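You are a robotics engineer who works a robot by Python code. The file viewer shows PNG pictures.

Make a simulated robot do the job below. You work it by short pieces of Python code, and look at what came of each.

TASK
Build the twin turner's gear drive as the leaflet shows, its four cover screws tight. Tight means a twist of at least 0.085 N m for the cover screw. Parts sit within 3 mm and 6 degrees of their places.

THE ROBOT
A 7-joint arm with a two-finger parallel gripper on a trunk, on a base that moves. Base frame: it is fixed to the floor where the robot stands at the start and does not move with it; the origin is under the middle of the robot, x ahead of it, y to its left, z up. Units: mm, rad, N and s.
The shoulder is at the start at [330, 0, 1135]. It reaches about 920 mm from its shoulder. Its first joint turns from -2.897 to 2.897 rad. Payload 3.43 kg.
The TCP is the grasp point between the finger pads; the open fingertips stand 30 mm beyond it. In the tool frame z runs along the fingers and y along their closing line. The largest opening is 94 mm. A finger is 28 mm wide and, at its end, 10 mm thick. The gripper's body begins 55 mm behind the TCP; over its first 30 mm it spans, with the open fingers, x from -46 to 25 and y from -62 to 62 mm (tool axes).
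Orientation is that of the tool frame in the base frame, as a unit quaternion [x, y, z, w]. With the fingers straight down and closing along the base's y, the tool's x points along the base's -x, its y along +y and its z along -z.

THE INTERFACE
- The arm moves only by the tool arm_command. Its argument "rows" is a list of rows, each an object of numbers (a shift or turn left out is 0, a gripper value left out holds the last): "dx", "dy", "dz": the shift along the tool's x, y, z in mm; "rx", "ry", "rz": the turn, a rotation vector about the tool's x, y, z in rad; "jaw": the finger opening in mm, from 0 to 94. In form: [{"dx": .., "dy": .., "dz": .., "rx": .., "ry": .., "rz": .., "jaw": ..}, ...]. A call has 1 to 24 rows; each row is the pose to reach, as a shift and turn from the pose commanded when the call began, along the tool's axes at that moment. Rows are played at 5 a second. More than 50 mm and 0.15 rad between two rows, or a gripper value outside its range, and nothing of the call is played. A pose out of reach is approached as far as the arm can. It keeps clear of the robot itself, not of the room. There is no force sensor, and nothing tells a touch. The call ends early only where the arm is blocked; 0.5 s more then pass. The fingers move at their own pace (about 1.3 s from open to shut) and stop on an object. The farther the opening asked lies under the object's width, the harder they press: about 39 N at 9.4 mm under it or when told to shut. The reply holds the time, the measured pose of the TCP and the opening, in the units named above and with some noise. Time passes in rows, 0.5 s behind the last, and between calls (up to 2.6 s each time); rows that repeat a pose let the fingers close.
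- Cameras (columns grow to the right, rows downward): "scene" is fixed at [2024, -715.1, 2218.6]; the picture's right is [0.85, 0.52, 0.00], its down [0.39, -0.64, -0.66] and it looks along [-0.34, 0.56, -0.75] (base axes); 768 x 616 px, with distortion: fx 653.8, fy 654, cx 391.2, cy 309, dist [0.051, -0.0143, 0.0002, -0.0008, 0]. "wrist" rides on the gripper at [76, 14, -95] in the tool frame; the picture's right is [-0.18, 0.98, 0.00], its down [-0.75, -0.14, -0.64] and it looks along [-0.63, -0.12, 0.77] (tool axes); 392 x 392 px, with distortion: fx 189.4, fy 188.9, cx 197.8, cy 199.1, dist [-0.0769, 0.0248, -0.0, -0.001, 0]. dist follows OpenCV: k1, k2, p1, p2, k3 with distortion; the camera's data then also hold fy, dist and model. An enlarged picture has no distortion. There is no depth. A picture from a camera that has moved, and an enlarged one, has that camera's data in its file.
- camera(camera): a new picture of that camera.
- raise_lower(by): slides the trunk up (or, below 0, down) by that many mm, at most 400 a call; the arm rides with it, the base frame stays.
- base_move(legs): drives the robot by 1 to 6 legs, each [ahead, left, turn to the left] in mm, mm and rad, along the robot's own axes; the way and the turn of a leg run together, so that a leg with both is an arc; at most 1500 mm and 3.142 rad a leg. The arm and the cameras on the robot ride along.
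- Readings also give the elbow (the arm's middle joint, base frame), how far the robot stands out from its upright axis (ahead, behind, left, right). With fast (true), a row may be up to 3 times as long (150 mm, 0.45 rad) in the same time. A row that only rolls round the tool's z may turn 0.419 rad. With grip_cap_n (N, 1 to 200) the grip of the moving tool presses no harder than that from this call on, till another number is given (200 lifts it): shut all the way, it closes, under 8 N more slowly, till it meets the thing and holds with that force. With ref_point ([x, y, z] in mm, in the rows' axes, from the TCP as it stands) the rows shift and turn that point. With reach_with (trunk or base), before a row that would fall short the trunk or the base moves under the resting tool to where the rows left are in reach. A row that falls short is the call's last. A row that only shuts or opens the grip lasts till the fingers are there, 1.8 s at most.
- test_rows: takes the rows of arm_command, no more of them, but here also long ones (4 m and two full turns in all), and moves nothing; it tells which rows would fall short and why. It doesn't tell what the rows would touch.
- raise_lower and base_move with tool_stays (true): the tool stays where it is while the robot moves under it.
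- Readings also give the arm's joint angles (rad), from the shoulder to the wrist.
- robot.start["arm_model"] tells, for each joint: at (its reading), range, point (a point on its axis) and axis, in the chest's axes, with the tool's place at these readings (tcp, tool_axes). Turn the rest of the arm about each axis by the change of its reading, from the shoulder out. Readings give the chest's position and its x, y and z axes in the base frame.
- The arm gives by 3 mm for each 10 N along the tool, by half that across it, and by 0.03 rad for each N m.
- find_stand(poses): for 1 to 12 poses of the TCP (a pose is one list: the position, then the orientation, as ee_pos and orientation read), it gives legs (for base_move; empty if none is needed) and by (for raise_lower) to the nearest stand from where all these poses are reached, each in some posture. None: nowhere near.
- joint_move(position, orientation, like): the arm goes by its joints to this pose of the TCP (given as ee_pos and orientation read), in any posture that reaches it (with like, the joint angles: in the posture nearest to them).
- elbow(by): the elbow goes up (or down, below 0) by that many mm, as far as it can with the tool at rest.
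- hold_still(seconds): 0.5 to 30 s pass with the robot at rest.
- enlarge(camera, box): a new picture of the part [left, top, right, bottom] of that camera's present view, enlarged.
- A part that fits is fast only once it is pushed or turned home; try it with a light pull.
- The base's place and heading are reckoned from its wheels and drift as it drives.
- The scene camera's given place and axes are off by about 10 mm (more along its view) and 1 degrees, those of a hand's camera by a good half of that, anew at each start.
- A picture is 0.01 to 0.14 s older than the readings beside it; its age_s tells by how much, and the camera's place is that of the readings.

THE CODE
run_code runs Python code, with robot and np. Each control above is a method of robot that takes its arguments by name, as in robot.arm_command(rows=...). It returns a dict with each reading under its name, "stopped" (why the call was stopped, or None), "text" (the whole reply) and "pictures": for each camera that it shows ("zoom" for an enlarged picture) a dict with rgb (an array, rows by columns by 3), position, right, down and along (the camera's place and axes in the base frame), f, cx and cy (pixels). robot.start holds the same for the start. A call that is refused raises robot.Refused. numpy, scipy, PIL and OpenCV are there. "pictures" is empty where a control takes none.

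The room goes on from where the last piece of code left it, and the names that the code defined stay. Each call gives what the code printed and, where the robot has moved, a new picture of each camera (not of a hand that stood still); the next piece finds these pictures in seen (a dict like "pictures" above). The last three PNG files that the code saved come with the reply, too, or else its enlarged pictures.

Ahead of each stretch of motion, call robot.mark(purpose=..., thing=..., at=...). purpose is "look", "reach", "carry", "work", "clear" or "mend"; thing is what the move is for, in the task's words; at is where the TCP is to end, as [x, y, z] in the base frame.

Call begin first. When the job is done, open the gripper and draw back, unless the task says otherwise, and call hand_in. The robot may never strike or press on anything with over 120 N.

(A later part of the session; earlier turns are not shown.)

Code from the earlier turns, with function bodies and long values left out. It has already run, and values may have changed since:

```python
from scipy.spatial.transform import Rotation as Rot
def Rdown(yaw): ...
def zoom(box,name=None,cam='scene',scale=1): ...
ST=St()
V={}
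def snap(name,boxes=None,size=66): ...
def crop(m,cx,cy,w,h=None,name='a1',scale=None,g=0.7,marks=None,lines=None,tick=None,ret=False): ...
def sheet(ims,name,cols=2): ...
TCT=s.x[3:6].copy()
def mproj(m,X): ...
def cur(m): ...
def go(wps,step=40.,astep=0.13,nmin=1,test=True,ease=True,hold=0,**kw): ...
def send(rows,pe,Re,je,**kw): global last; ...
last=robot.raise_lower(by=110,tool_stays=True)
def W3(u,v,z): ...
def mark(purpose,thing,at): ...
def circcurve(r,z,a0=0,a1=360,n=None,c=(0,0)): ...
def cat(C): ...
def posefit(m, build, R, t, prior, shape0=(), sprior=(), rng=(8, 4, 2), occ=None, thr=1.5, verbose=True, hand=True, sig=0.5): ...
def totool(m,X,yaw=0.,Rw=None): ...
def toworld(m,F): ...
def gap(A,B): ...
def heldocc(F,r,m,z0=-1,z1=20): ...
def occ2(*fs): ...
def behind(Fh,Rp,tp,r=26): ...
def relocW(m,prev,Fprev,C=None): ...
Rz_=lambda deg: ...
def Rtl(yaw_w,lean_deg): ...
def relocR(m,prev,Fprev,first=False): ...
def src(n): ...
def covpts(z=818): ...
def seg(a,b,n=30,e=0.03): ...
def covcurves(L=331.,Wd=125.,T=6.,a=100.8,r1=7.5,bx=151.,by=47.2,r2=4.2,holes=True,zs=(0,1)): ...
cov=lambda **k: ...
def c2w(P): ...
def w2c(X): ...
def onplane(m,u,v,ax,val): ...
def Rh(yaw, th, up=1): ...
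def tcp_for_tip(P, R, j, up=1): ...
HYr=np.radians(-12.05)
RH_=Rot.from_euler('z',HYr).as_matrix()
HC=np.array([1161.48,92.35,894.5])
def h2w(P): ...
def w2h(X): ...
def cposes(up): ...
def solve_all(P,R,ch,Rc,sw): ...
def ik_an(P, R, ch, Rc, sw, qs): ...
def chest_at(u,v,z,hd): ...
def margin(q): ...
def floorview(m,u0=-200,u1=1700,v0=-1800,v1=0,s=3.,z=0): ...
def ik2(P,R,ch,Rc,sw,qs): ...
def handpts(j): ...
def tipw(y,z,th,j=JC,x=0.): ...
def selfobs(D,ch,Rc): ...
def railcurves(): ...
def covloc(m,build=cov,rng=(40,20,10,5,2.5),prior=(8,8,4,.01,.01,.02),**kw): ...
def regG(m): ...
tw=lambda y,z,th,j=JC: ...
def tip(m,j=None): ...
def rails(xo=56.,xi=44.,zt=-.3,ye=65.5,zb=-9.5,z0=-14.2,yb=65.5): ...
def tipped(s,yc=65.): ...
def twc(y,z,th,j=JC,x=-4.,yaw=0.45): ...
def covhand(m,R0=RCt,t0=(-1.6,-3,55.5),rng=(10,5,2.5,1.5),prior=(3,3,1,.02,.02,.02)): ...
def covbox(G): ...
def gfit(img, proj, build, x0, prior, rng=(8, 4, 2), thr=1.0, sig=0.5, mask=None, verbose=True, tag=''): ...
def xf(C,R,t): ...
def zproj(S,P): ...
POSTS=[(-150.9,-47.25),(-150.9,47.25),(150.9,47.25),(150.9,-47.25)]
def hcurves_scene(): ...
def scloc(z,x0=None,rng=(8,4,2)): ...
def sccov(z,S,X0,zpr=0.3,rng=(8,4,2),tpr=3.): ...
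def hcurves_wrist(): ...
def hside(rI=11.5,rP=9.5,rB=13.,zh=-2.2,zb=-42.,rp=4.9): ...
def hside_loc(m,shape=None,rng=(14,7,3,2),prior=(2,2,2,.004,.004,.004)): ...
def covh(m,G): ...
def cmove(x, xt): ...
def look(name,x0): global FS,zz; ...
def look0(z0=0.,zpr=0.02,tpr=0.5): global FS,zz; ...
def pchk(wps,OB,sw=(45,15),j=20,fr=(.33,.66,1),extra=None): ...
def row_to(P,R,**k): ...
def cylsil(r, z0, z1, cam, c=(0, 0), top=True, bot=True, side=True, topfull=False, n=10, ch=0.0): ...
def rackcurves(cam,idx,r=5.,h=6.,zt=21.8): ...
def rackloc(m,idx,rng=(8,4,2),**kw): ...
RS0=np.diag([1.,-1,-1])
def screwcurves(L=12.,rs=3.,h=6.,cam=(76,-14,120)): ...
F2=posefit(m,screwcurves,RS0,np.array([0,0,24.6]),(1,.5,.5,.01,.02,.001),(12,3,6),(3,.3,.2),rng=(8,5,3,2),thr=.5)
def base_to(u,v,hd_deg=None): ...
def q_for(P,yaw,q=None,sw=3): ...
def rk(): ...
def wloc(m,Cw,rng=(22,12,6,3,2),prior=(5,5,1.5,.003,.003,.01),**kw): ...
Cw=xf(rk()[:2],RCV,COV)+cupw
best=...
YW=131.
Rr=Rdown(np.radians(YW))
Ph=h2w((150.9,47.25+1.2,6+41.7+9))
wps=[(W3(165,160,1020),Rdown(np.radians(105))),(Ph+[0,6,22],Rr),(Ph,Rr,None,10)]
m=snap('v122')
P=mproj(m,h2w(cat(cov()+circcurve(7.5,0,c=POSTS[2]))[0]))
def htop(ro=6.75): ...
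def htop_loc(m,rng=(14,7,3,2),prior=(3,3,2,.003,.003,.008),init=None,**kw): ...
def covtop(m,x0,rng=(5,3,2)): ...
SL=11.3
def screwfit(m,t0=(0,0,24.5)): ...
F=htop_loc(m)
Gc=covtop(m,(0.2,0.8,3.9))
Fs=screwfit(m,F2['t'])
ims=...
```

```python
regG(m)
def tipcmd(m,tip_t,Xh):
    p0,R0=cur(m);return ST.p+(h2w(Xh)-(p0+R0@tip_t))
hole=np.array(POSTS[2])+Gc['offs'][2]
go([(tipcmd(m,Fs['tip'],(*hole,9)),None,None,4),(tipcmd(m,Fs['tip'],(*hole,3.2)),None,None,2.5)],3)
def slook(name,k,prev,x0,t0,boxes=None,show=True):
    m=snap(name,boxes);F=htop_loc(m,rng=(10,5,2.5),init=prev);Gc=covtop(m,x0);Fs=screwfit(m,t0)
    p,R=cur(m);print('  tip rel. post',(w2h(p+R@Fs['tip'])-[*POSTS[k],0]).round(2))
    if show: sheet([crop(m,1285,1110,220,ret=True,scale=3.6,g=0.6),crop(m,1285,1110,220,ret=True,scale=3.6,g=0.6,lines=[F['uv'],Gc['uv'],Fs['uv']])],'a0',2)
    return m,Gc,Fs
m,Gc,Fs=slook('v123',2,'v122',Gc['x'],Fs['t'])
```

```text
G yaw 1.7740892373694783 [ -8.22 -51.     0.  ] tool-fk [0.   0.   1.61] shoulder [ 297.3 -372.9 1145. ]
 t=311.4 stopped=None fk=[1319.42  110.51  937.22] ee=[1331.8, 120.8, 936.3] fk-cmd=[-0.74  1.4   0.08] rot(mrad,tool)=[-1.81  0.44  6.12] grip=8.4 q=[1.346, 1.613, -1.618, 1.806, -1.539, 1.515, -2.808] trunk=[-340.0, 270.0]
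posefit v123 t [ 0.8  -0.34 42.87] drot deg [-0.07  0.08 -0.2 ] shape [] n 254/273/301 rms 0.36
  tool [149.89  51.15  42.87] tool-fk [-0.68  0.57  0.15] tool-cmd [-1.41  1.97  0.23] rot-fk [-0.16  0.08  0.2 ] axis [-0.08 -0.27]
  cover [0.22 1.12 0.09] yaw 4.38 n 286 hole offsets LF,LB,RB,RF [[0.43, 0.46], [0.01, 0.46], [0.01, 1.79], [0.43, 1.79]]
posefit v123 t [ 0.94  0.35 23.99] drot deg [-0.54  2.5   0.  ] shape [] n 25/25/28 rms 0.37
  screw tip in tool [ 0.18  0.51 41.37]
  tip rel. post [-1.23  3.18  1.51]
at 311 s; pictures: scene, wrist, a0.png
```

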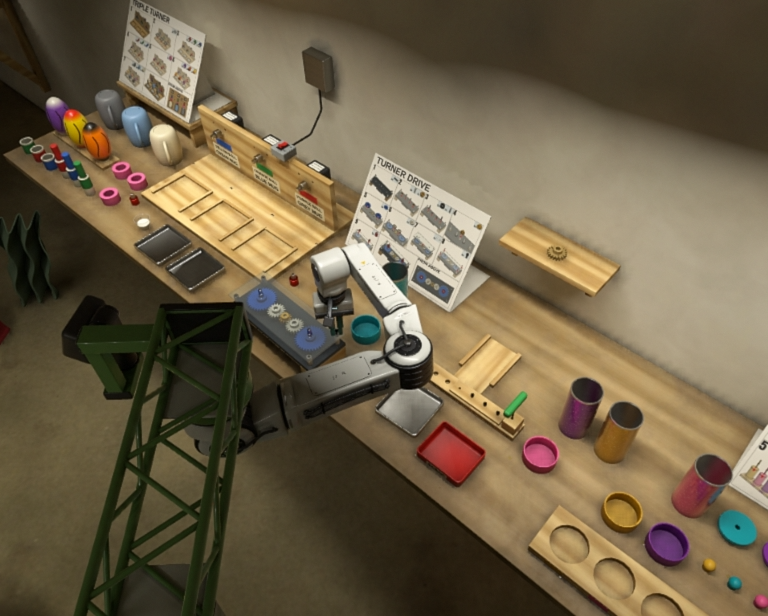

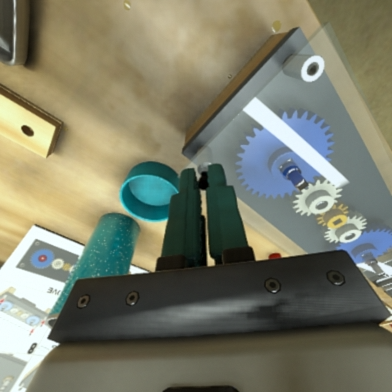

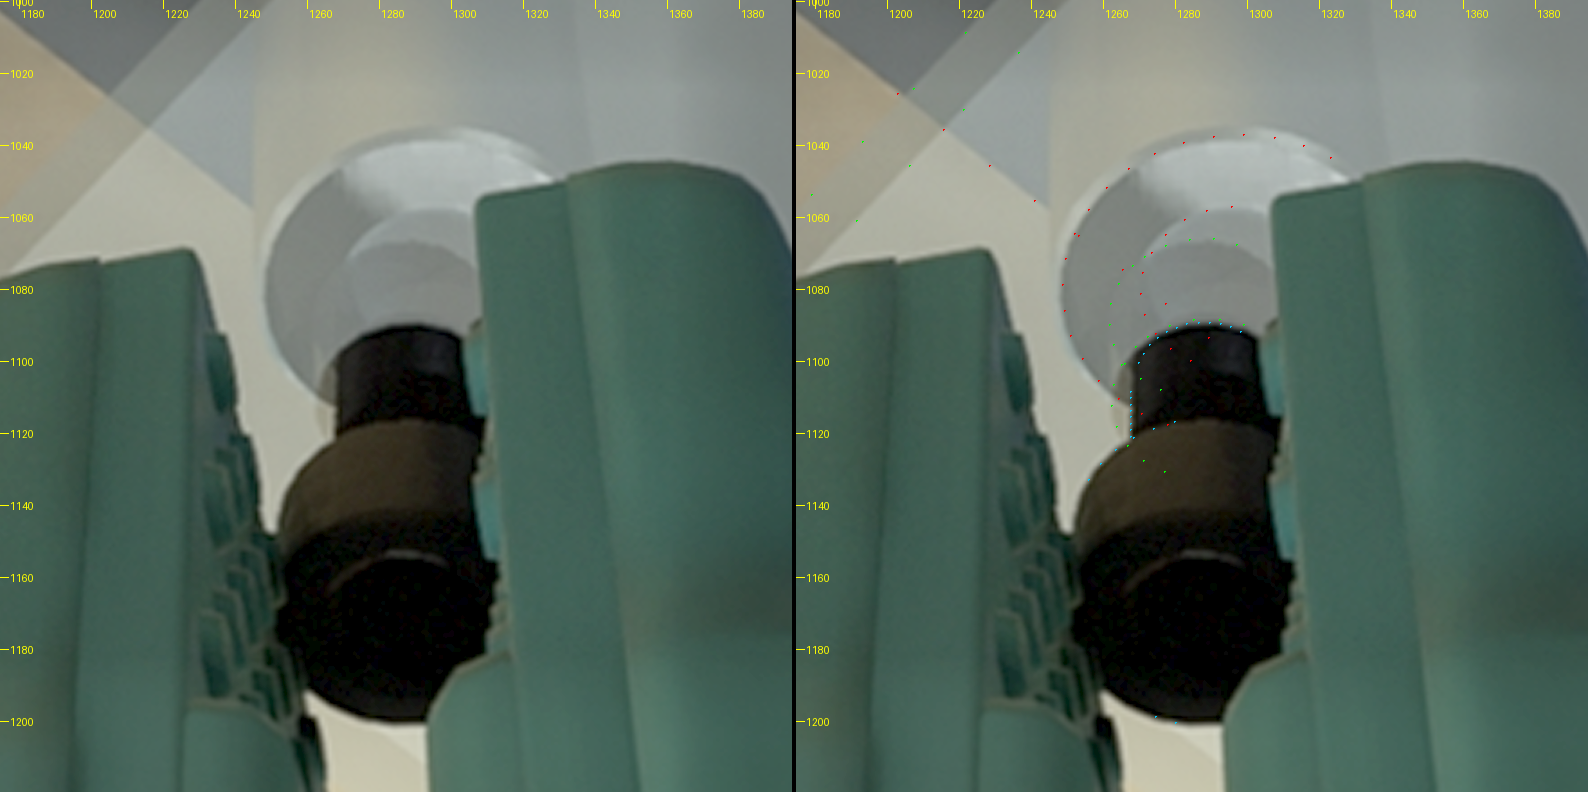

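```python
z1_=zoom([322,315,352,345],'a0')
z2_=zoom([275,285,365,375],'a1')
sheet([crop(V[n],1285,1110,120,ret=True,scale=6,g=0.45) for n in ('v122','v123')],'a2',2)
```

```text
at 311 s; pictures: a0.png, a1.png, a2.png
```

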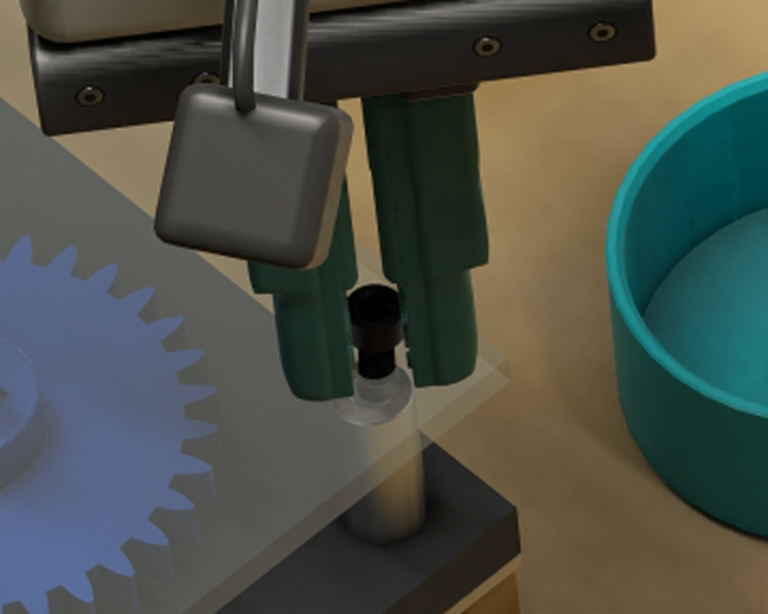

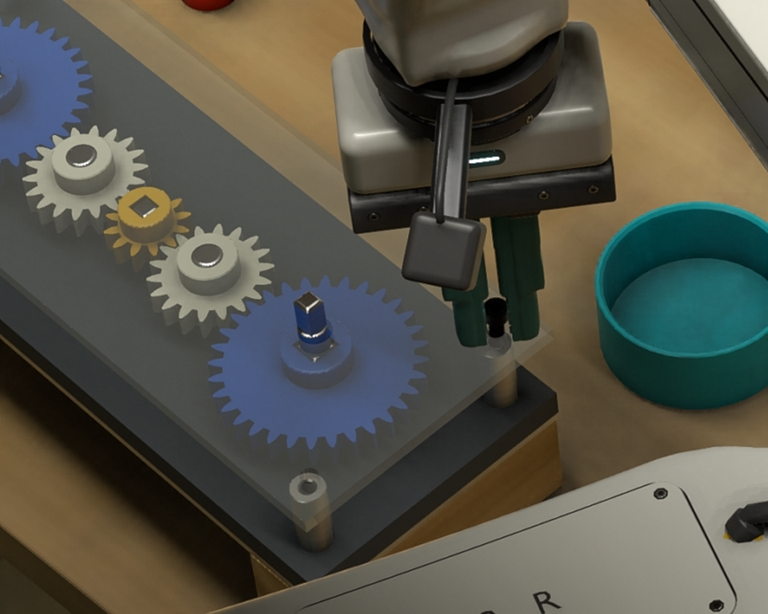

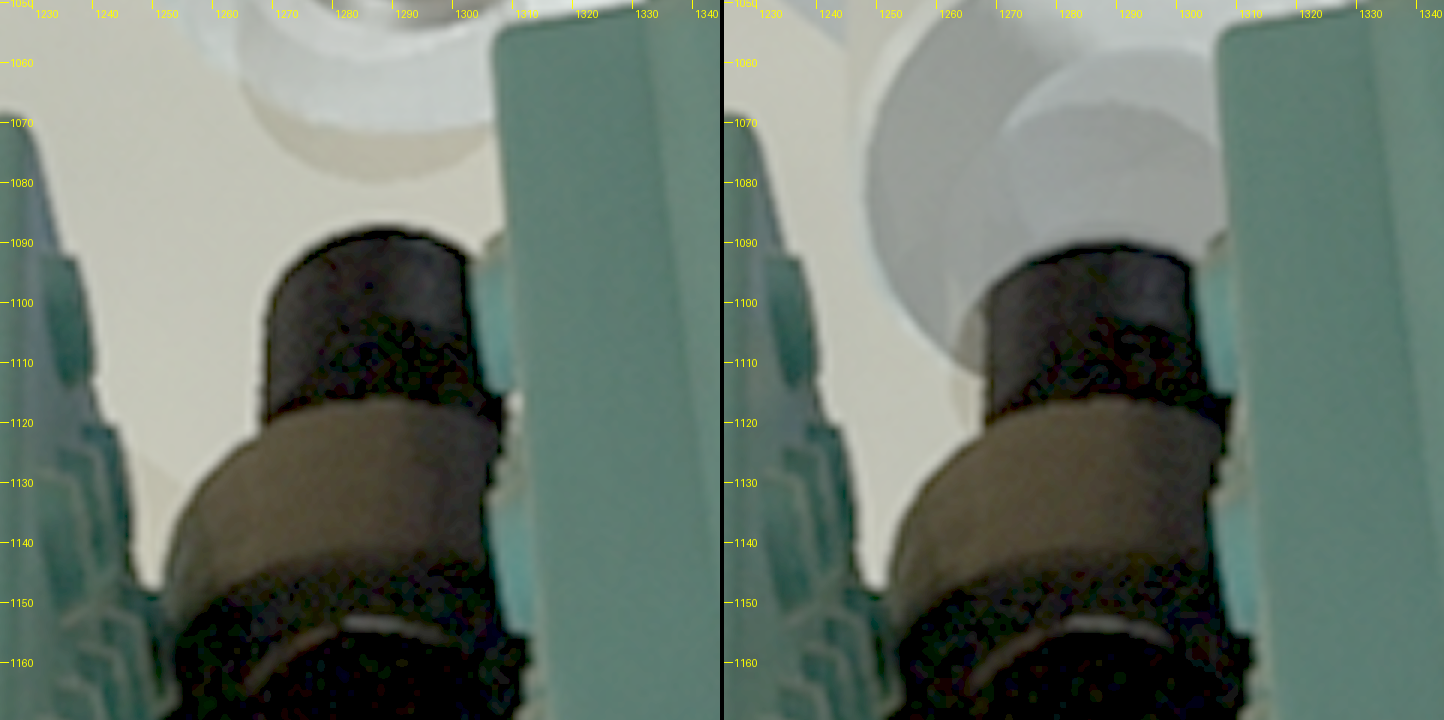

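```python
mark('work','cover screw',h2w((150.9,47.25,38)))
go([(ST.p+RH_@[0.8,-3.0,0.3],None)],1.2)
m,Gc,Fs=slook('v124',2,'v123',Gc['x']+[0,-.6,-4],Fs['t']);z1_=zoom([322,315,352,345],'a1')
```

```text
t=312.3 stopped=None fk=[1319.85  108.34  937.67] ee=[1332.5, 117.7, 937.2] fk-cmd=[-0.46  2.33  0.23] rot(mrad,tool)=[ 0.85 -5.95  5.69] grip=8.4 q=[1.353, 1.614, -1.616, 1.82, -1.543, 1.511, -2.801] trunk=[-340.0, 270.0]
posefit v124 t [-0.23 -1.04 43.12] drot deg [0.1  0.03 0.11] shape [] n 256/272/298 rms 0.35
  tool [150.51  48.17  43.12] tool-fk [-1.12 -0.3  -0.05] tool-cmd [-1.58  2.03  0.18] rot-fk [-0.27  0.07  0.09] axis [-0.26 -0.03]
  cover [0.07 0.24 0.09] yaw -2.00 n 275 hole offsets LF,LB,RB,RF [[-0.02, 0.54], [0.17, 0.54], [0.17, -0.07], [-0.02, -0.07]]
posefit v124 t [ 1.8   0.26 24.04] drot deg [ 0.11 -0.13  0.  ] shape [] n 29/29/32 rms 0.46
  screw tip in tool [ 1.84  0.23 41.44]
  tip rel. post [ 0.75 -0.4   1.68]
at 312 s; pictures: scene, wrist, a0.png, a1.png
```

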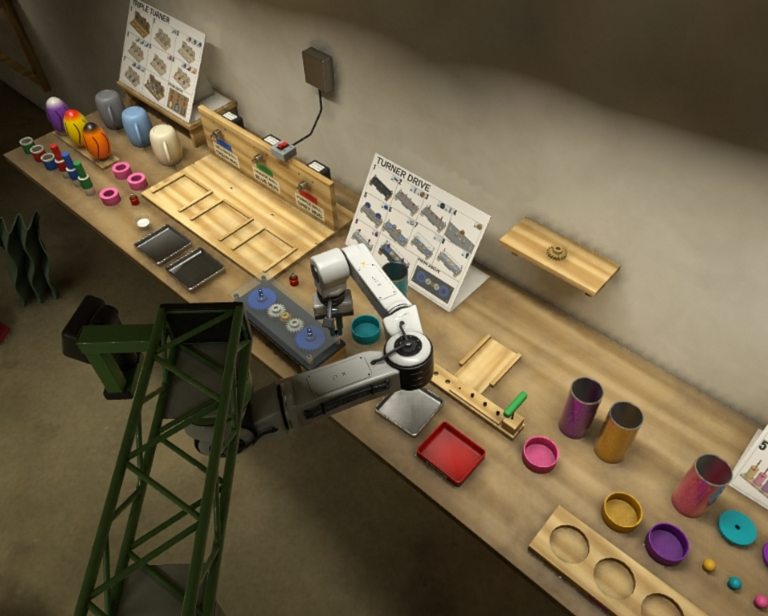

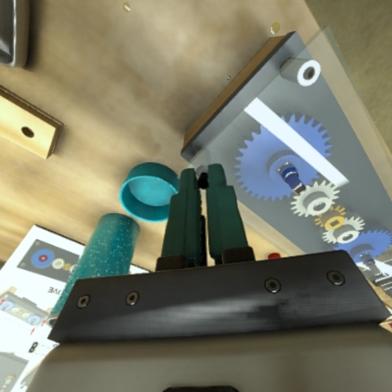

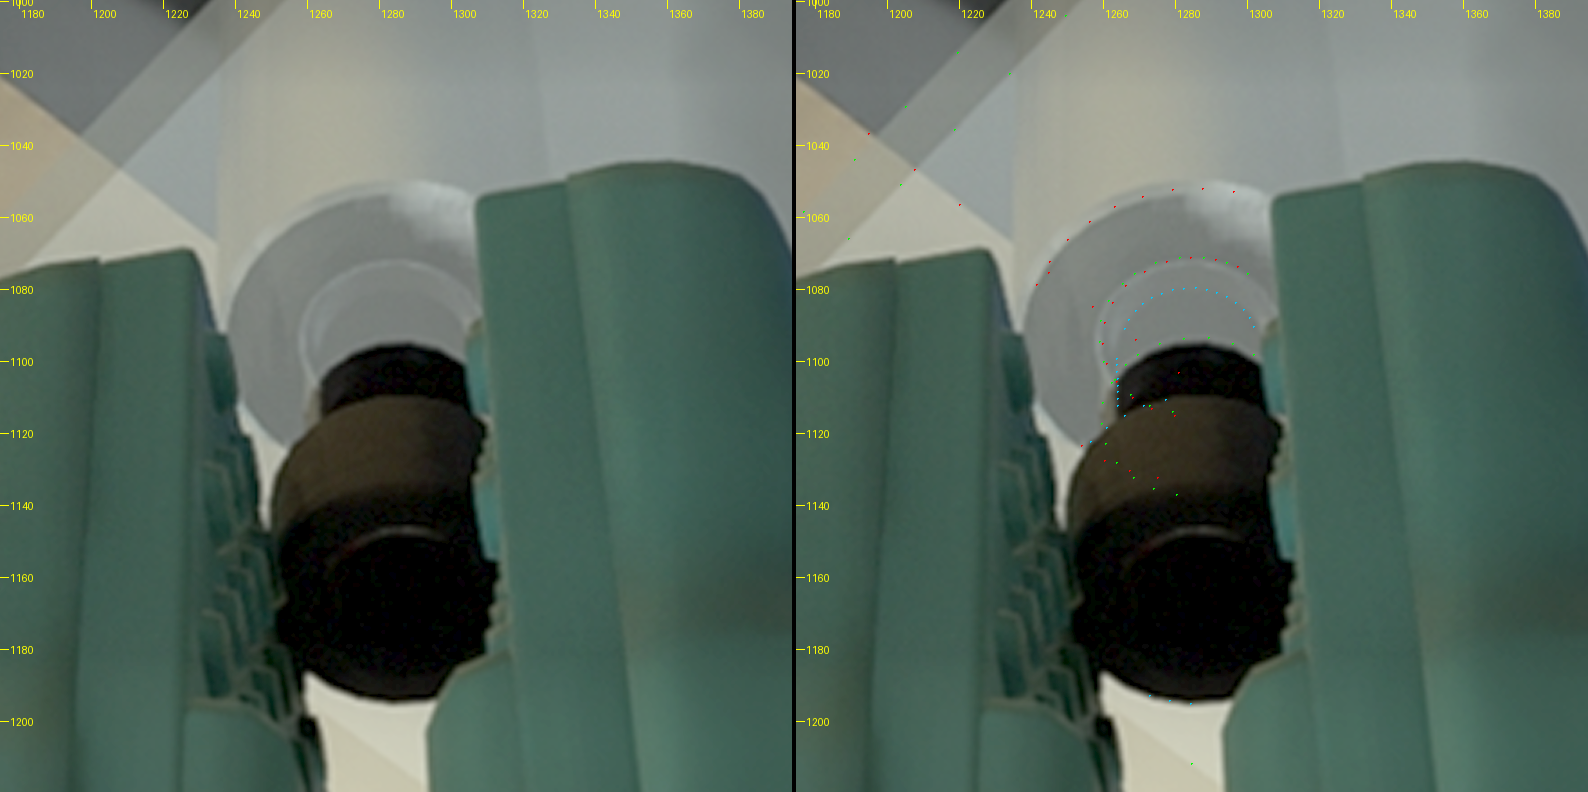

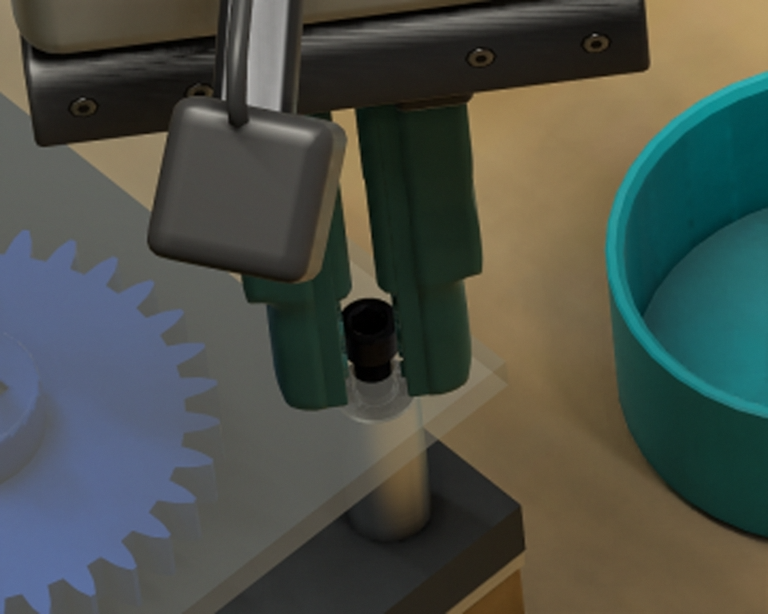

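```python
def roll(ang,dz0=0.,dz1=0.,st=0.38,j0=None,j1=None,dxy=(0,0),**kw):
    # optional first shift (and grip), then a roll about the tool axis with a feed, optional jaw at the end
    rows=[];b=dict(dx=float(dxy[0]),dy=float(dxy[1]))
    if dz0 or any(dxy): rows.append(dict(b,dz=float(dz0)))
    if j0 is not None: rows.append(dict(b,dz=float(dz0),jaw=float(j0)))
    n=int(np.ceil(abs(ang)/st-1e-6));w=np.ones(n+1);w[0]=w[-1]=.5;s=np.cumsum(w)/w.sum()
    rows+=[dict(b,dz=float(dz0+dz1*f),rz=float(ang*f)) for f in s]
    if j1 is not None: rows.append(dict(rows[-1],jaw=float(j1)))
    t=robot.test_rows(rows=rows)['text']
    if 'every row is in reach' not in t: raise RuntimeError(t)
    return send(rows,ST.p+ST.R@[dxy[0],dxy[1],dz0+dz1],ST.R@Rot.from_euler('z',ang).as_matrix(),j1 if j1 is not None else (j0 if j0 is not None else ST.jaw),**kw)
try:
    roll(5.6,1.5,1.2,st=0.33)
except robot.Refused as e: print('REFUSED',e)
except RuntimeError as e: print('ERR',e)
```

```text
t=316.5 stopped=None fk=[1319.33  107.04  934.42] ee=[1331.9, 119.1, 934.9] fk-cmd=[-0.98  1.03 -0.32] rot(mrad,tool)=[-0.54 -5.88  8.88] grip=8.4 q=[1.344, 1.681, -1.707, 1.819, -1.494, 1.407, 2.798] trunk=[-340.0, 270.0]
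at 317 s; pictures: scene, wrist
```

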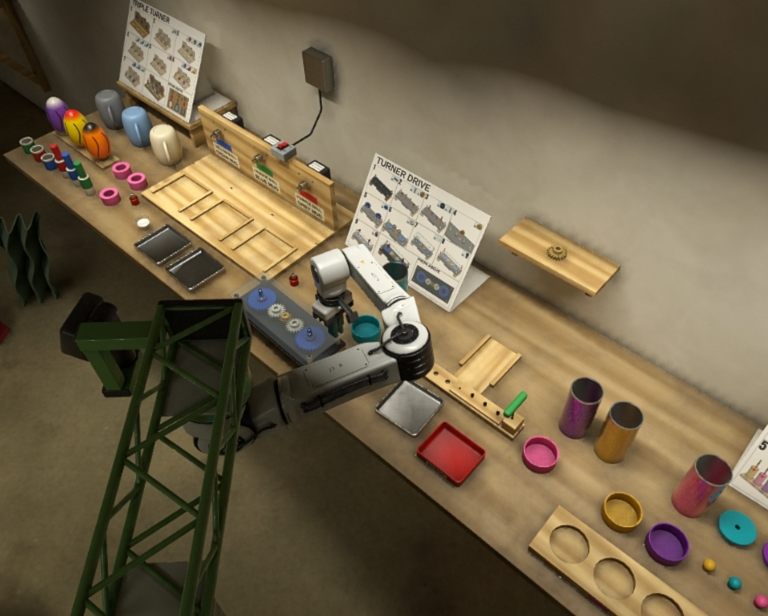

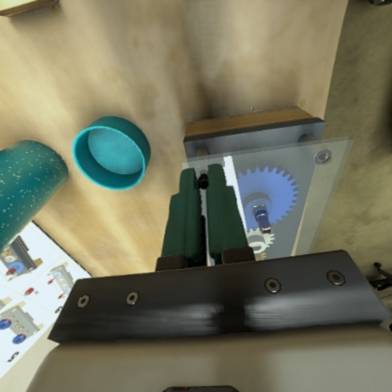

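```python
def headfit(m,k,z0,rng=(10,5,2.5),free=0.12,full=False):
    R,t=totool(m,h2w((*POSTS[k],z0)),HYr);cam=R.T@(TCT-t)
    best=None
    for dz in (-2,0,2):
        F=posefit(m,lambda:cylsil(5.,-5.7,0,cam,ch=.5,side=full),R,t+R@[0,0,dz],(free,free,3,1e-3,1e-3,1e-4),rng=rng,thr=.5,verbose=False)
        if best is None or F['n']>best['n']: best=F
    F=best;F['h']=w2h(toworld(m,F)[1])-[*POSTS[k],0];print('  head top rel. post',F['h'].round(2),'in tool',F['t'].round(2),'n',F['n']);return F
def tlook(name,k,prev,z0,x0=None,boxes=None,full=False):
    m=snap(name,boxes);F=htop_loc(m,rng=(10,5,2.5),init=prev);H=headfit(m,k,z0,full=full);L=[F['uv'],H['uv']]
    if x0 is not None: m['cov']=covtop(m,x0);L.append(m['cov']['uv'])
    c=H['uv'].mean(0);m['head']=H
    sheet([crop(m,*c,170,ret=True,scale=4.4,g=0.45),crop(m,*c,170,ret=True,scale=4.4,g=0.45,lines=L)],'a0',2);return m
headfit(V['v124'],2,17.5)
m=tlook('v125',2,'v124',15,Gc['x']);z1_=zoom([322,315,352,345],'a1')
```

```text
head top rel. post [ 0.02  0.01 14.37] in tool [ 0.97  0.39 28.75] n 6
posefit v125 t [ 0.62  0.63 40.79] drot deg [-0.19  0.08 -0.05] shape [] n 181/206/217 rms 0.32
  tool [149.83  47.5   40.79] tool-fk [-1.41  0.48  0.87] tool-cmd [-2.39  1.52  0.54] rot-fk [-0.1  -0.05  0.14] axis [-0.27 -0.13]
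  head top rel. post [ 0.04  0.08 15.89] in tool [ 1.22  0.15 24.9 ] n 7
  cover [0.05 0.11 0.04] yaw -1.73 n 264 hole offsets LF,LB,RB,RF [[-0.03, 0.37], [0.14, 0.37], [0.14, -0.15], [-0.03, -0.15]]
at 317 s; pictures: a0.png, a1.png
```

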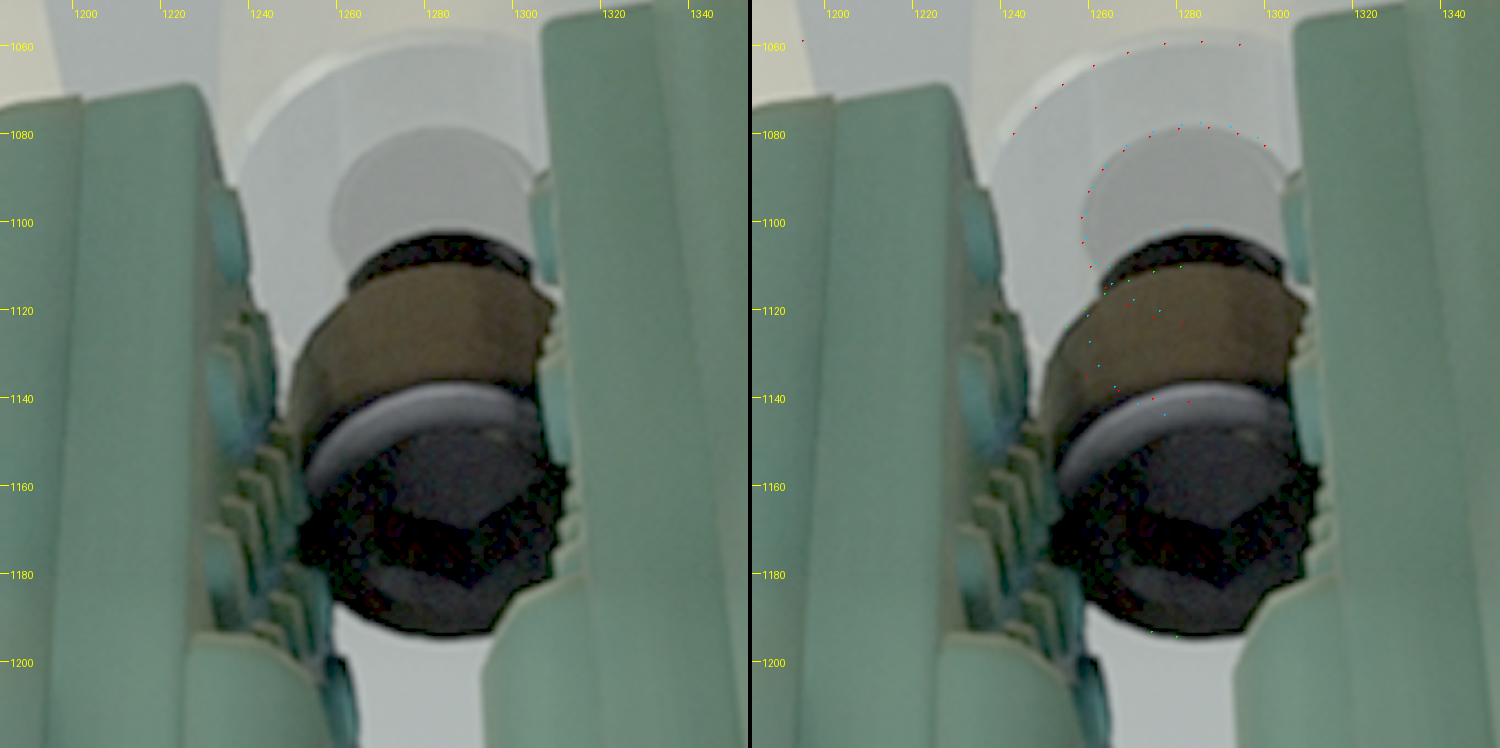

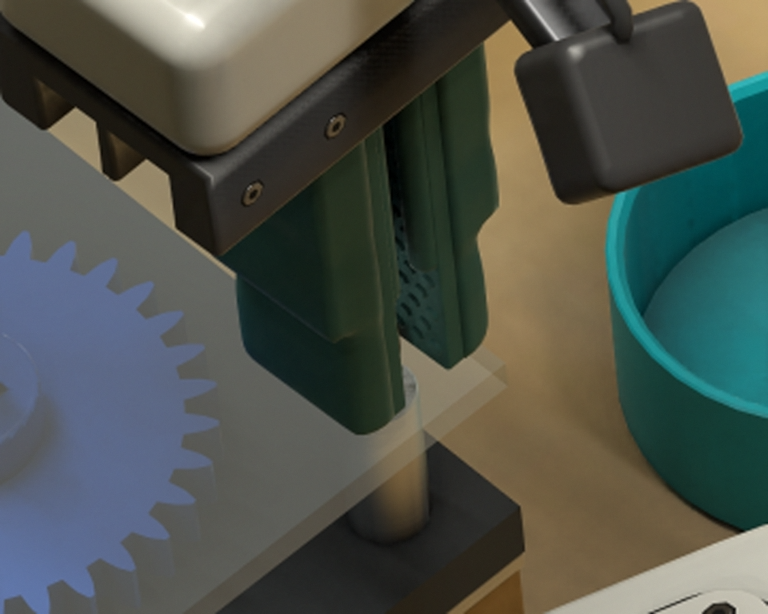

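```python
roll(-5.6,st=0.41,j0=19.)
m=tlook('v126',2,'v125',15,V['v125']['cov']['x'],full=True);z1_=zoom([322,315,352,345],'a1')
```

```text
t=320.6 stopped=None fk=[1320.15  106.5   935.95] ee=[1332.3, 116.4, 933.0] fk-cmd=[-0.17  0.49  1.21] rot(mrad,tool)=[-5.09 -3.2  -0.19] grip=18.9 q=[1.351, 1.597, -1.653, 1.819, -1.562, 1.48, -2.806] trunk=[-348.0, 262.0]
posefit v126 t [-0.14 -0.03 39.42] drot deg [-0.02 -0.07  0.09] shape [] n 255/278/318 rms 0.39
  tool [151.06  47.17  39.42] tool-fk [-1.09  0.45 -2.03] tool-cmd [-1.26  0.94 -0.83] rot-fk [-0.07  0.02  0.05] axis [-0.32 -0.2 ]
  head top rel. post [ 0.06  0.22 15.8 ] in tool [-0.2  -0.32 23.62] n 42
  cover [0.09 0.15 0.04] yaw -2.00 n 266 hole offsets LF,LB,RB,RF [[-0.01, 0.46], [0.18, 0.46], [0.18, -0.15], [-0.01, -0.15]]
at 321 s; pictures: scene, wrist, a0.png, a1.png
```

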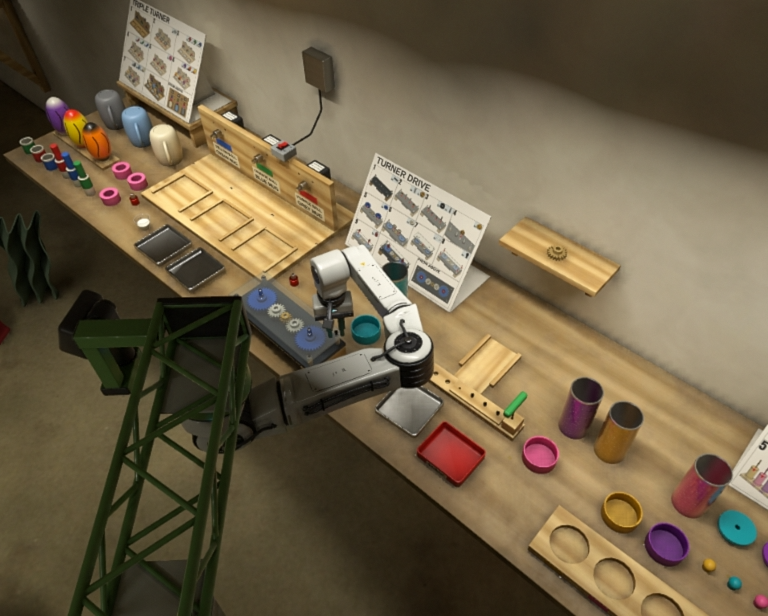

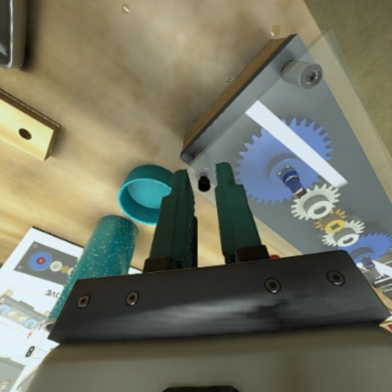

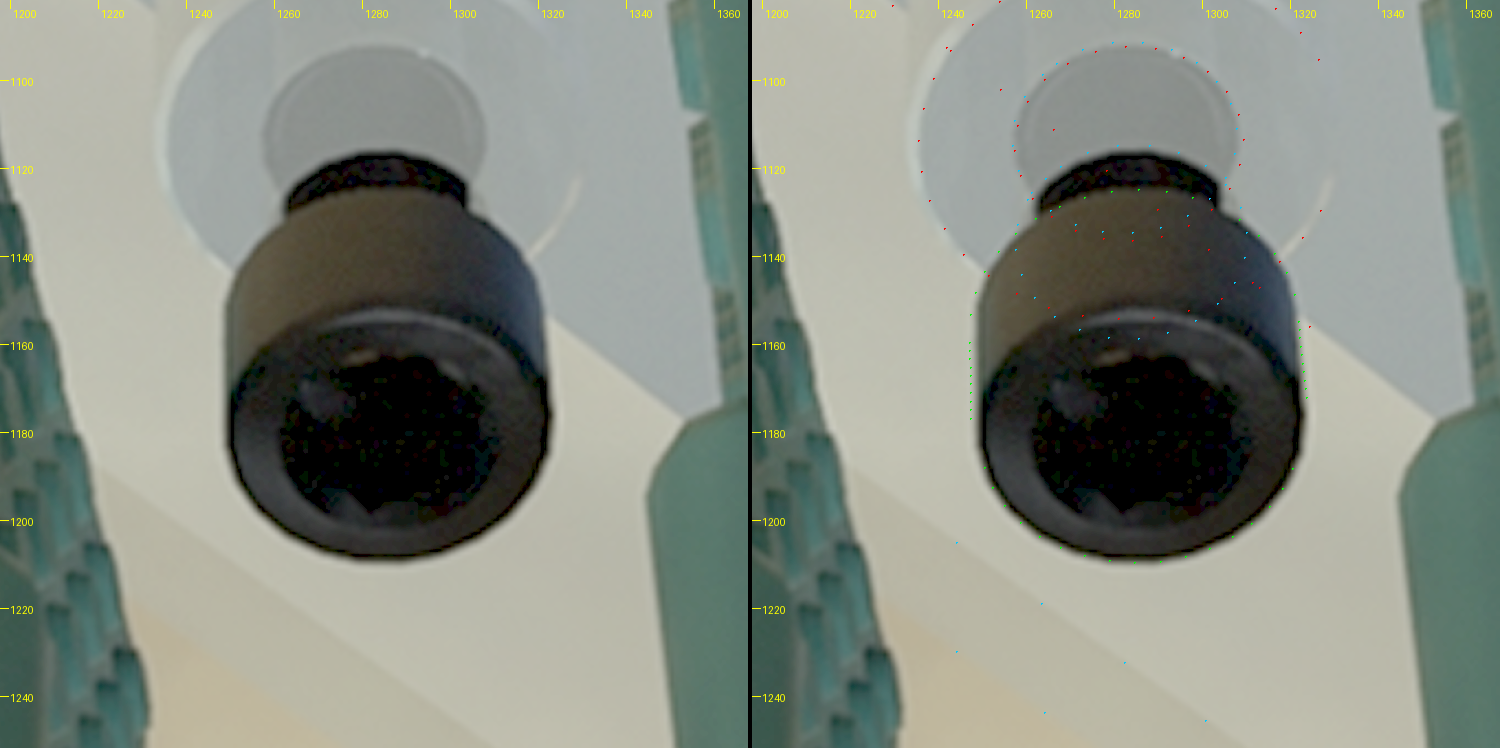

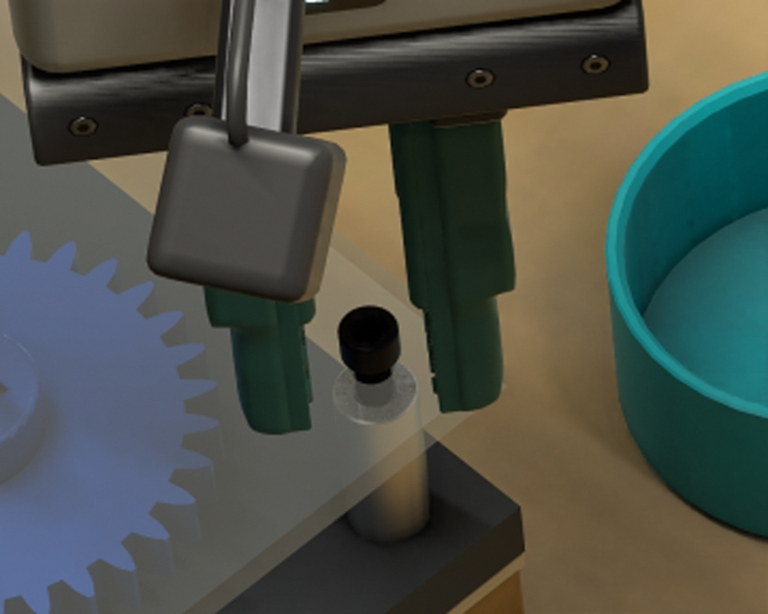

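```python
roll(5.6,-0.3,1.5,st=0.38,j0=0.)
m=tlook('v127',2,'v125',14,V['v125']['cov']['x'])
```

```text
t=324.9 stopped=None fk=[1320.91  106.79  932.54] ee=[1332.5, 116.9, 932.9] fk-cmd=[ 0.59  0.79 -1.  ] rot(mrad,tool)=[0.2  1.09 2.62] grip=8.8 q=[1.346, 1.653, -1.676, 1.817, -1.517, 1.45, 2.794] trunk=[-355.0, 255.0]
posefit v127 t [ 0.52 -0.09 39.25] drot deg [ 0.11  0.02 -0.04] shape [] n 182/196/214 rms 0.38
  tool [150.8   47.61  39.25] tool-fk [-2.01  0.63  1.21] tool-cmd [-1.42  1.42  0.2 ] rot-fk [-0.22 -0.05  0.18] axis [ 0.15 -0.19]
  head top rel. post [ 0.04  0.12 15.05] in tool [ 0.07  0.16 24.2 ] n 8
  cover [0.04 0.16 0.04] yaw -1.78 n 257 hole offsets LF,LB,RB,RF [[-0.04, 0.42], [0.13, 0.42], [0.13, -0.11], [-0.04, -0.11]]
at 325 s; pictures: scene, wrist, a0.png
```

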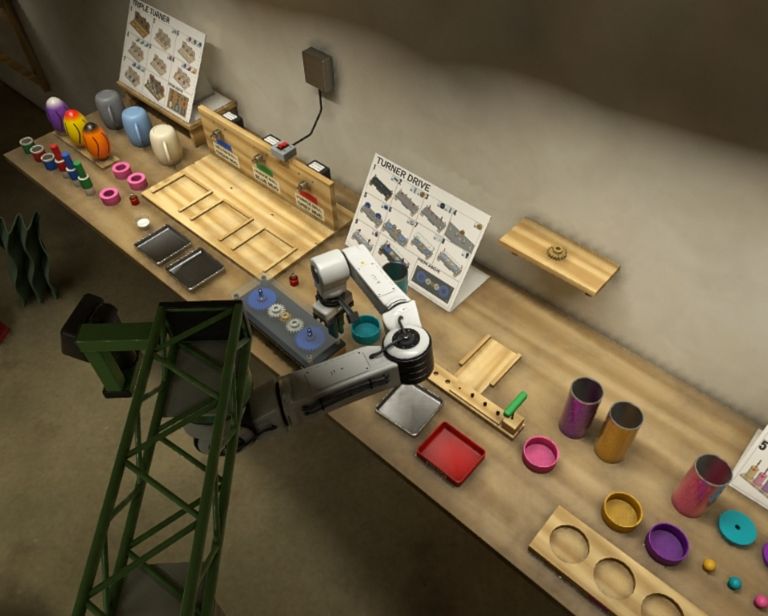

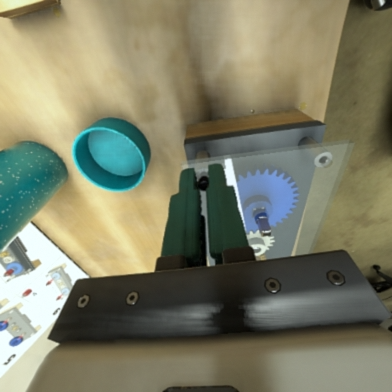

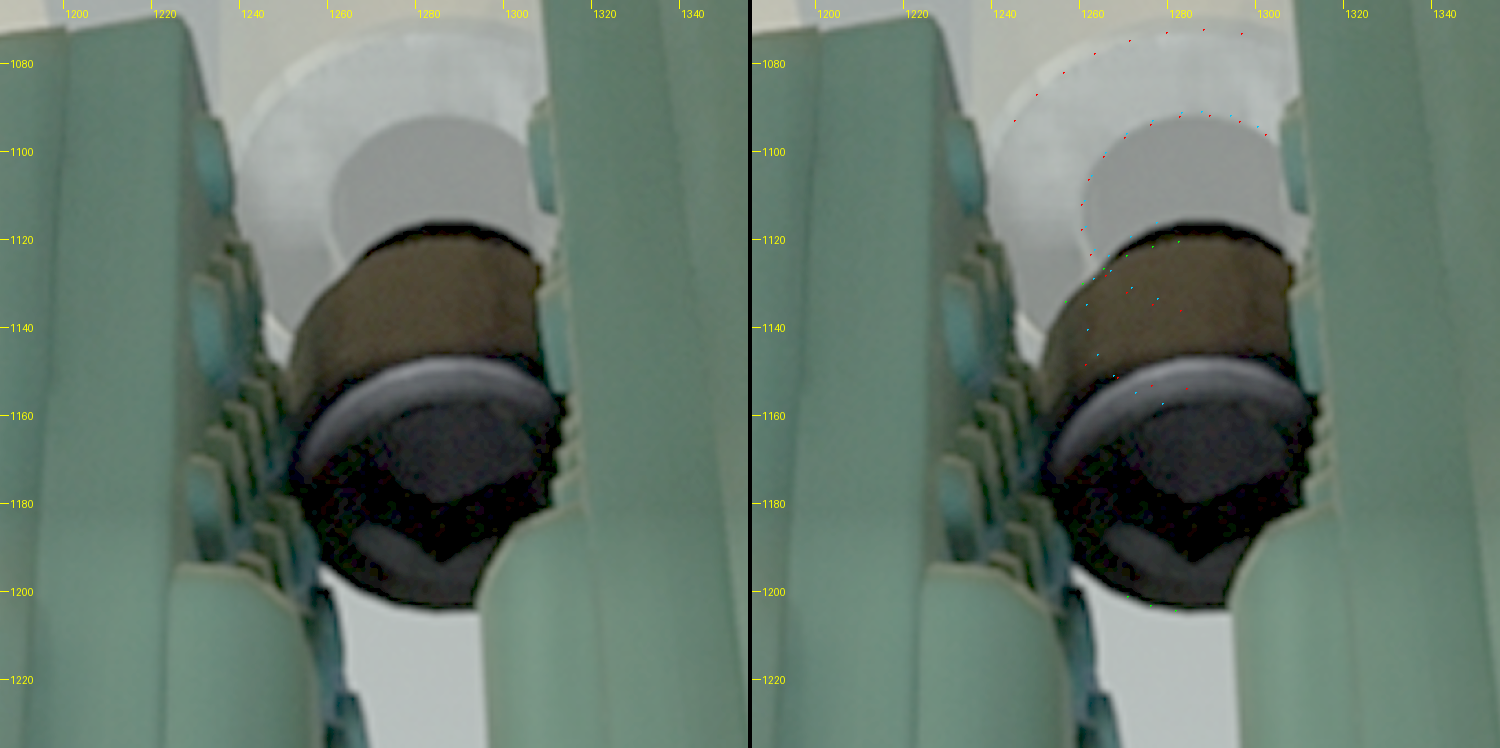

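```python
roll(-5.6,0,-3.2,st=0.41,j0=19.)
m0=tlook('v128',2,'v125',15,full=True)
z0=m0['head']['t'][2];print('head top in tool',z0)
mark('look','cover screw',ST.p-[0,0,7])
rows=[dict(jaw=0.)]+[dict(dz=float(d)) for d in (0,1.5,3,4.5,6,7)]
send(rows,ST.p+ST.R@[0,0,7],ST.R,0.,grip_cap_n=13)
m=tlook('v129',2,'v128',15)
```

```text
t=329.0 stopped=None fk=[1319.47  106.38  937.16] ee=[1332.8, 116.3, 935.5] fk-cmd=[-0.85  0.37  0.41] rot(mrad,tool)=[-2.74 -5.04 -0.56] grip=18.5 q=[1.354, 1.614, -1.63, 1.824, -1.543, 1.497, -2.805] trunk=[-345.0, 265.0]
posefit v128 t [-0.69  0.22 41.86] drot deg [ 0.12 -0.01  0.09] shape [] n 256/288/324 rms 0.35
  tool [150.98  46.75  41.85] tool-fk [-0.57  0.18 -0.8 ] tool-cmd [-1.42  0.55 -0.39] rot-fk [-0.22 -0.01  0.05] axis [-0.27 -0.16]
  head top rel. post [ 0.09  0.25 15.1 ] in tool [-0.39 -0.74 26.75] n 48
head top in tool 26.750337384796318
 t=331.6 stopped=None fk=[1320.44  106.61  936.25] ee=[1332.7, 115.5, 934.6] fk-cmd=[0.12 0.6  6.51] rot(mrad,tool)=[ 0.43 -0.52  0.69] grip=8.5 q=[1.351, 1.614, -1.634, 1.82, -1.545, 1.499, -2.805] trunk=[-345.0, 265.0]
posefit v129 t [ 0.21 -0.29 41.65] drot deg [ 0.02 -0.2   0.03] shape [] n 252/268/294 rms 0.35
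  tool [151.65  47.23  41.65] tool-fk [-0.79  0.27 -0.1 ] tool-cmd [-0.67  0.87  6.41] rot-fk [-0.2   0.19  0.02] axis [-0.15 -0.19]
  head top rel. post [-0.14 -0.13 14.08] in tool [-0.64  0.5  27.58] n 6
at 332 s; pictures: scene, wrist, a0.png
```

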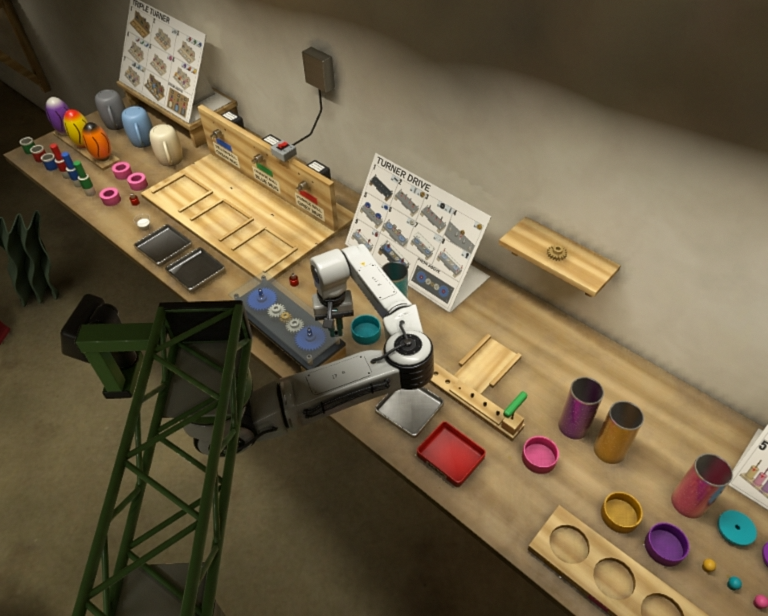

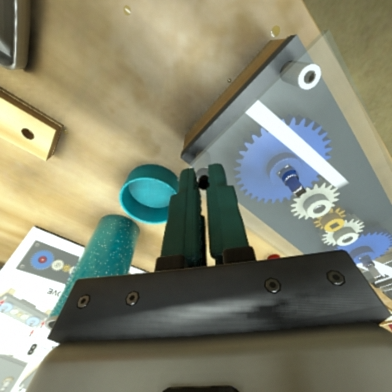

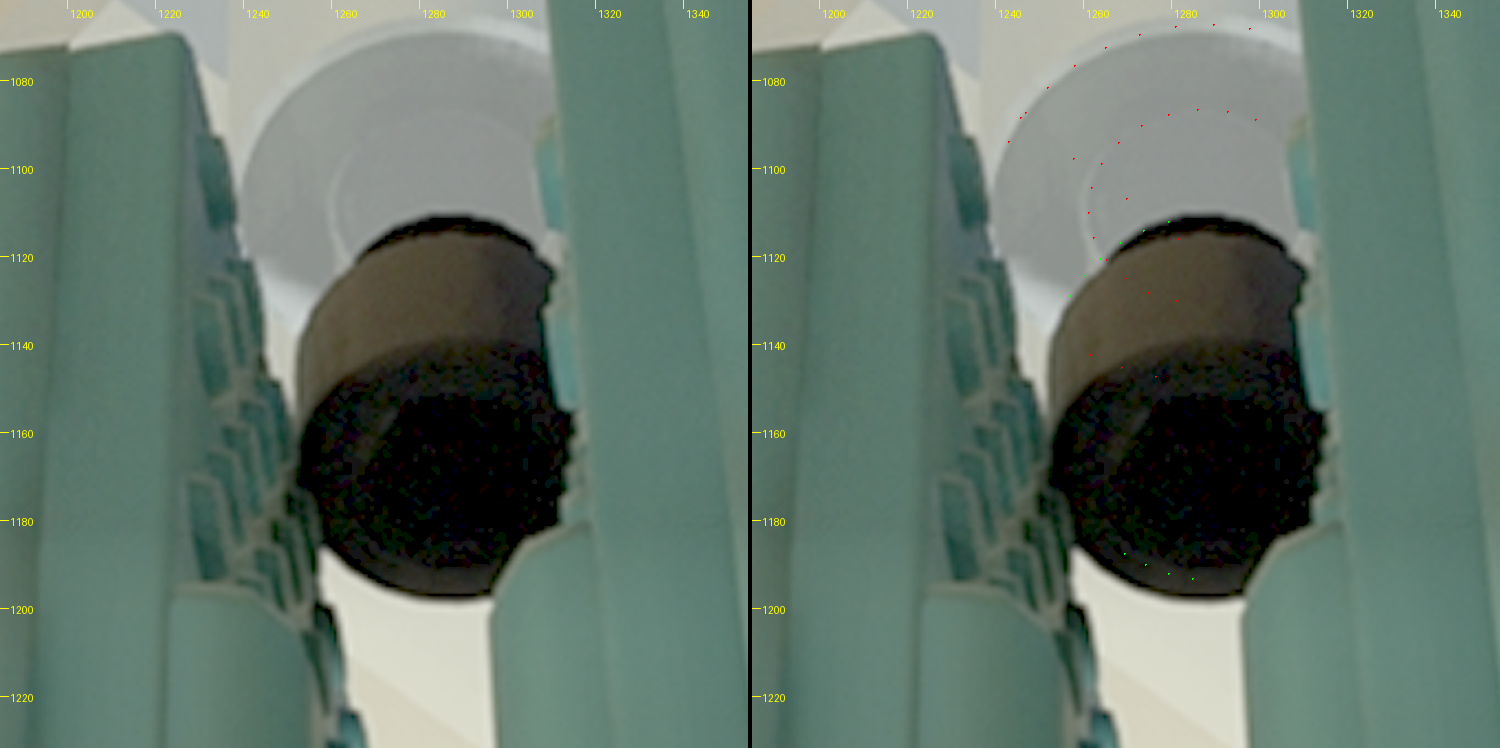

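```python
mark('work','cover screw',h2w((*POSTS[2],37.3)))
def zc_(): return w2h(ST.p)[2]
def stroke(zs,ze,ang=5.6,grip=True,**kw):
    # zs, ze: commanded tool height over the post tops at the start and the end
    roll(ang,zc_()-zs,zs-ze,st=0.40,j0=0. if grip else None,**kw)
def unwind(z,ang=5.6): roll(-ang,0,zc_()-z,st=0.41,j0=18.)
stroke(41.4,40.5,grip=False,grip_cap_n=200)
unwind(38.9);stroke(38.9,38.1)
m=tlook('v130',2,'v125',13.3)
unwind(38.2);stroke(38.2,37.5)
m=tlook('v131',2,'v125',12.4,V['v125']['cov']['x'])
sheet([crop(V[n],1285,1160,130,ret=True,scale=4,g=0.4) for n in ('v125','v127','v130','v131')],'a1',2)
```

```text
t=335.4 stopped=None fk=[1321.49  106.09  935.48] ee=[1332.7, 117.2, 934.2] fk-cmd=[1.17 0.09 0.48] rot(mrad,tool)=[ 3.94 -3.18 -0.08] grip=8.5 q=[1.351, 1.658, -1.676, 1.824, -1.515, 1.443, 2.793] trunk=[-345.0, 265.0]
 t=339.5 stopped=None fk=[1320.67  106.71  932.63] ee=[1333.1, 117.4, 932.2] fk-cmd=[ 0.35  0.71 -0.77] rot(mrad,tool)=[-3.95 -0.1  -1.11] grip=17.8 q=[1.354, 1.623, -1.621, 1.82, -1.529, 1.508, -2.81] trunk=[-345.0, 265.0]
 t=343.8 stopped=None fk=[1321.58  107.17  931.07] ee=[1332.4, 117.5, 930.8] fk-cmd=[ 1.26  1.17 -1.53] rot(mrad,tool)=[ 1.85 -0.37  8.06] grip=8.0 q=[1.339, 1.777, -1.756, 1.824, -1.415, 1.342, 2.784] trunk=[-334.0, 276.0]
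posefit v130 t [ 0.61 -0.46 37.24] drot deg [ 0.15 -0.01 -0.13] shape [] n 180/185/206 rms 0.39
  tool [151.39  47.71  37.24] tool-fk [-2.08  0.23  0.67] tool-cmd [-0.82  1.39 -0.86] rot-fk [-0.25 -0.    0.27] axis [ 0.03 -0.14]
  head top rel. post [ 0.03  0.14 13.28] in tool [-0.48  0.24 23.95] n 6
 t=347.9 stopped=None fk=[1320.88  106.86  932.  ] ee=[1332.9, 117.0, 931.4] fk-cmd=[ 0.56  0.85 -0.7 ] rot(mrad,tool)=[-0.15  0.86 -0.72] grip=18.3 q=[1.351, 1.641, -1.63, 1.82, -1.517, 1.497, -2.808] trunk=[-334.0, 276.0]
 t=352.1 stopped=None fk=[1321.98  106.76  931.28] ee=[1333.4, 116.8, 931.3] fk-cmd=[ 1.66  0.76 -0.72] rot(mrad,tool)=[2.92 0.63 3.72] grip=8.7 q=[1.337, 1.766, -1.759, 1.824, -1.428, 1.342, 2.784] trunk=[-334.0, 276.0]
posefit v131 t [ 1.52 -0.24 36.8 ] drot deg [ 0.03 -0.11 -0.1 ] shape [] n 176/198/209 rms 0.37
  tool [150.97  47.45  36.8 ] tool-fk [-2.94  0.47  0.02] tool-cmd [-1.28  1.23 -0.7 ] rot-fk [-0.11  0.06  0.24] axis [-0.01  0.05]
  head top rel. post [ 0.02  0.09 12.38] in tool [-0.06  0.13 24.42] n 9
  cover [0.06 0.12 0.03] yaw -1.86 n 251 hole offsets LF,LB,RB,RF [[-0.02, 0.4], [0.15, 0.4], [0.15, -0.16], [-0.02, -0.16]]
at 352 s; pictures: scene, wrist, a0.png, a1.png
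```

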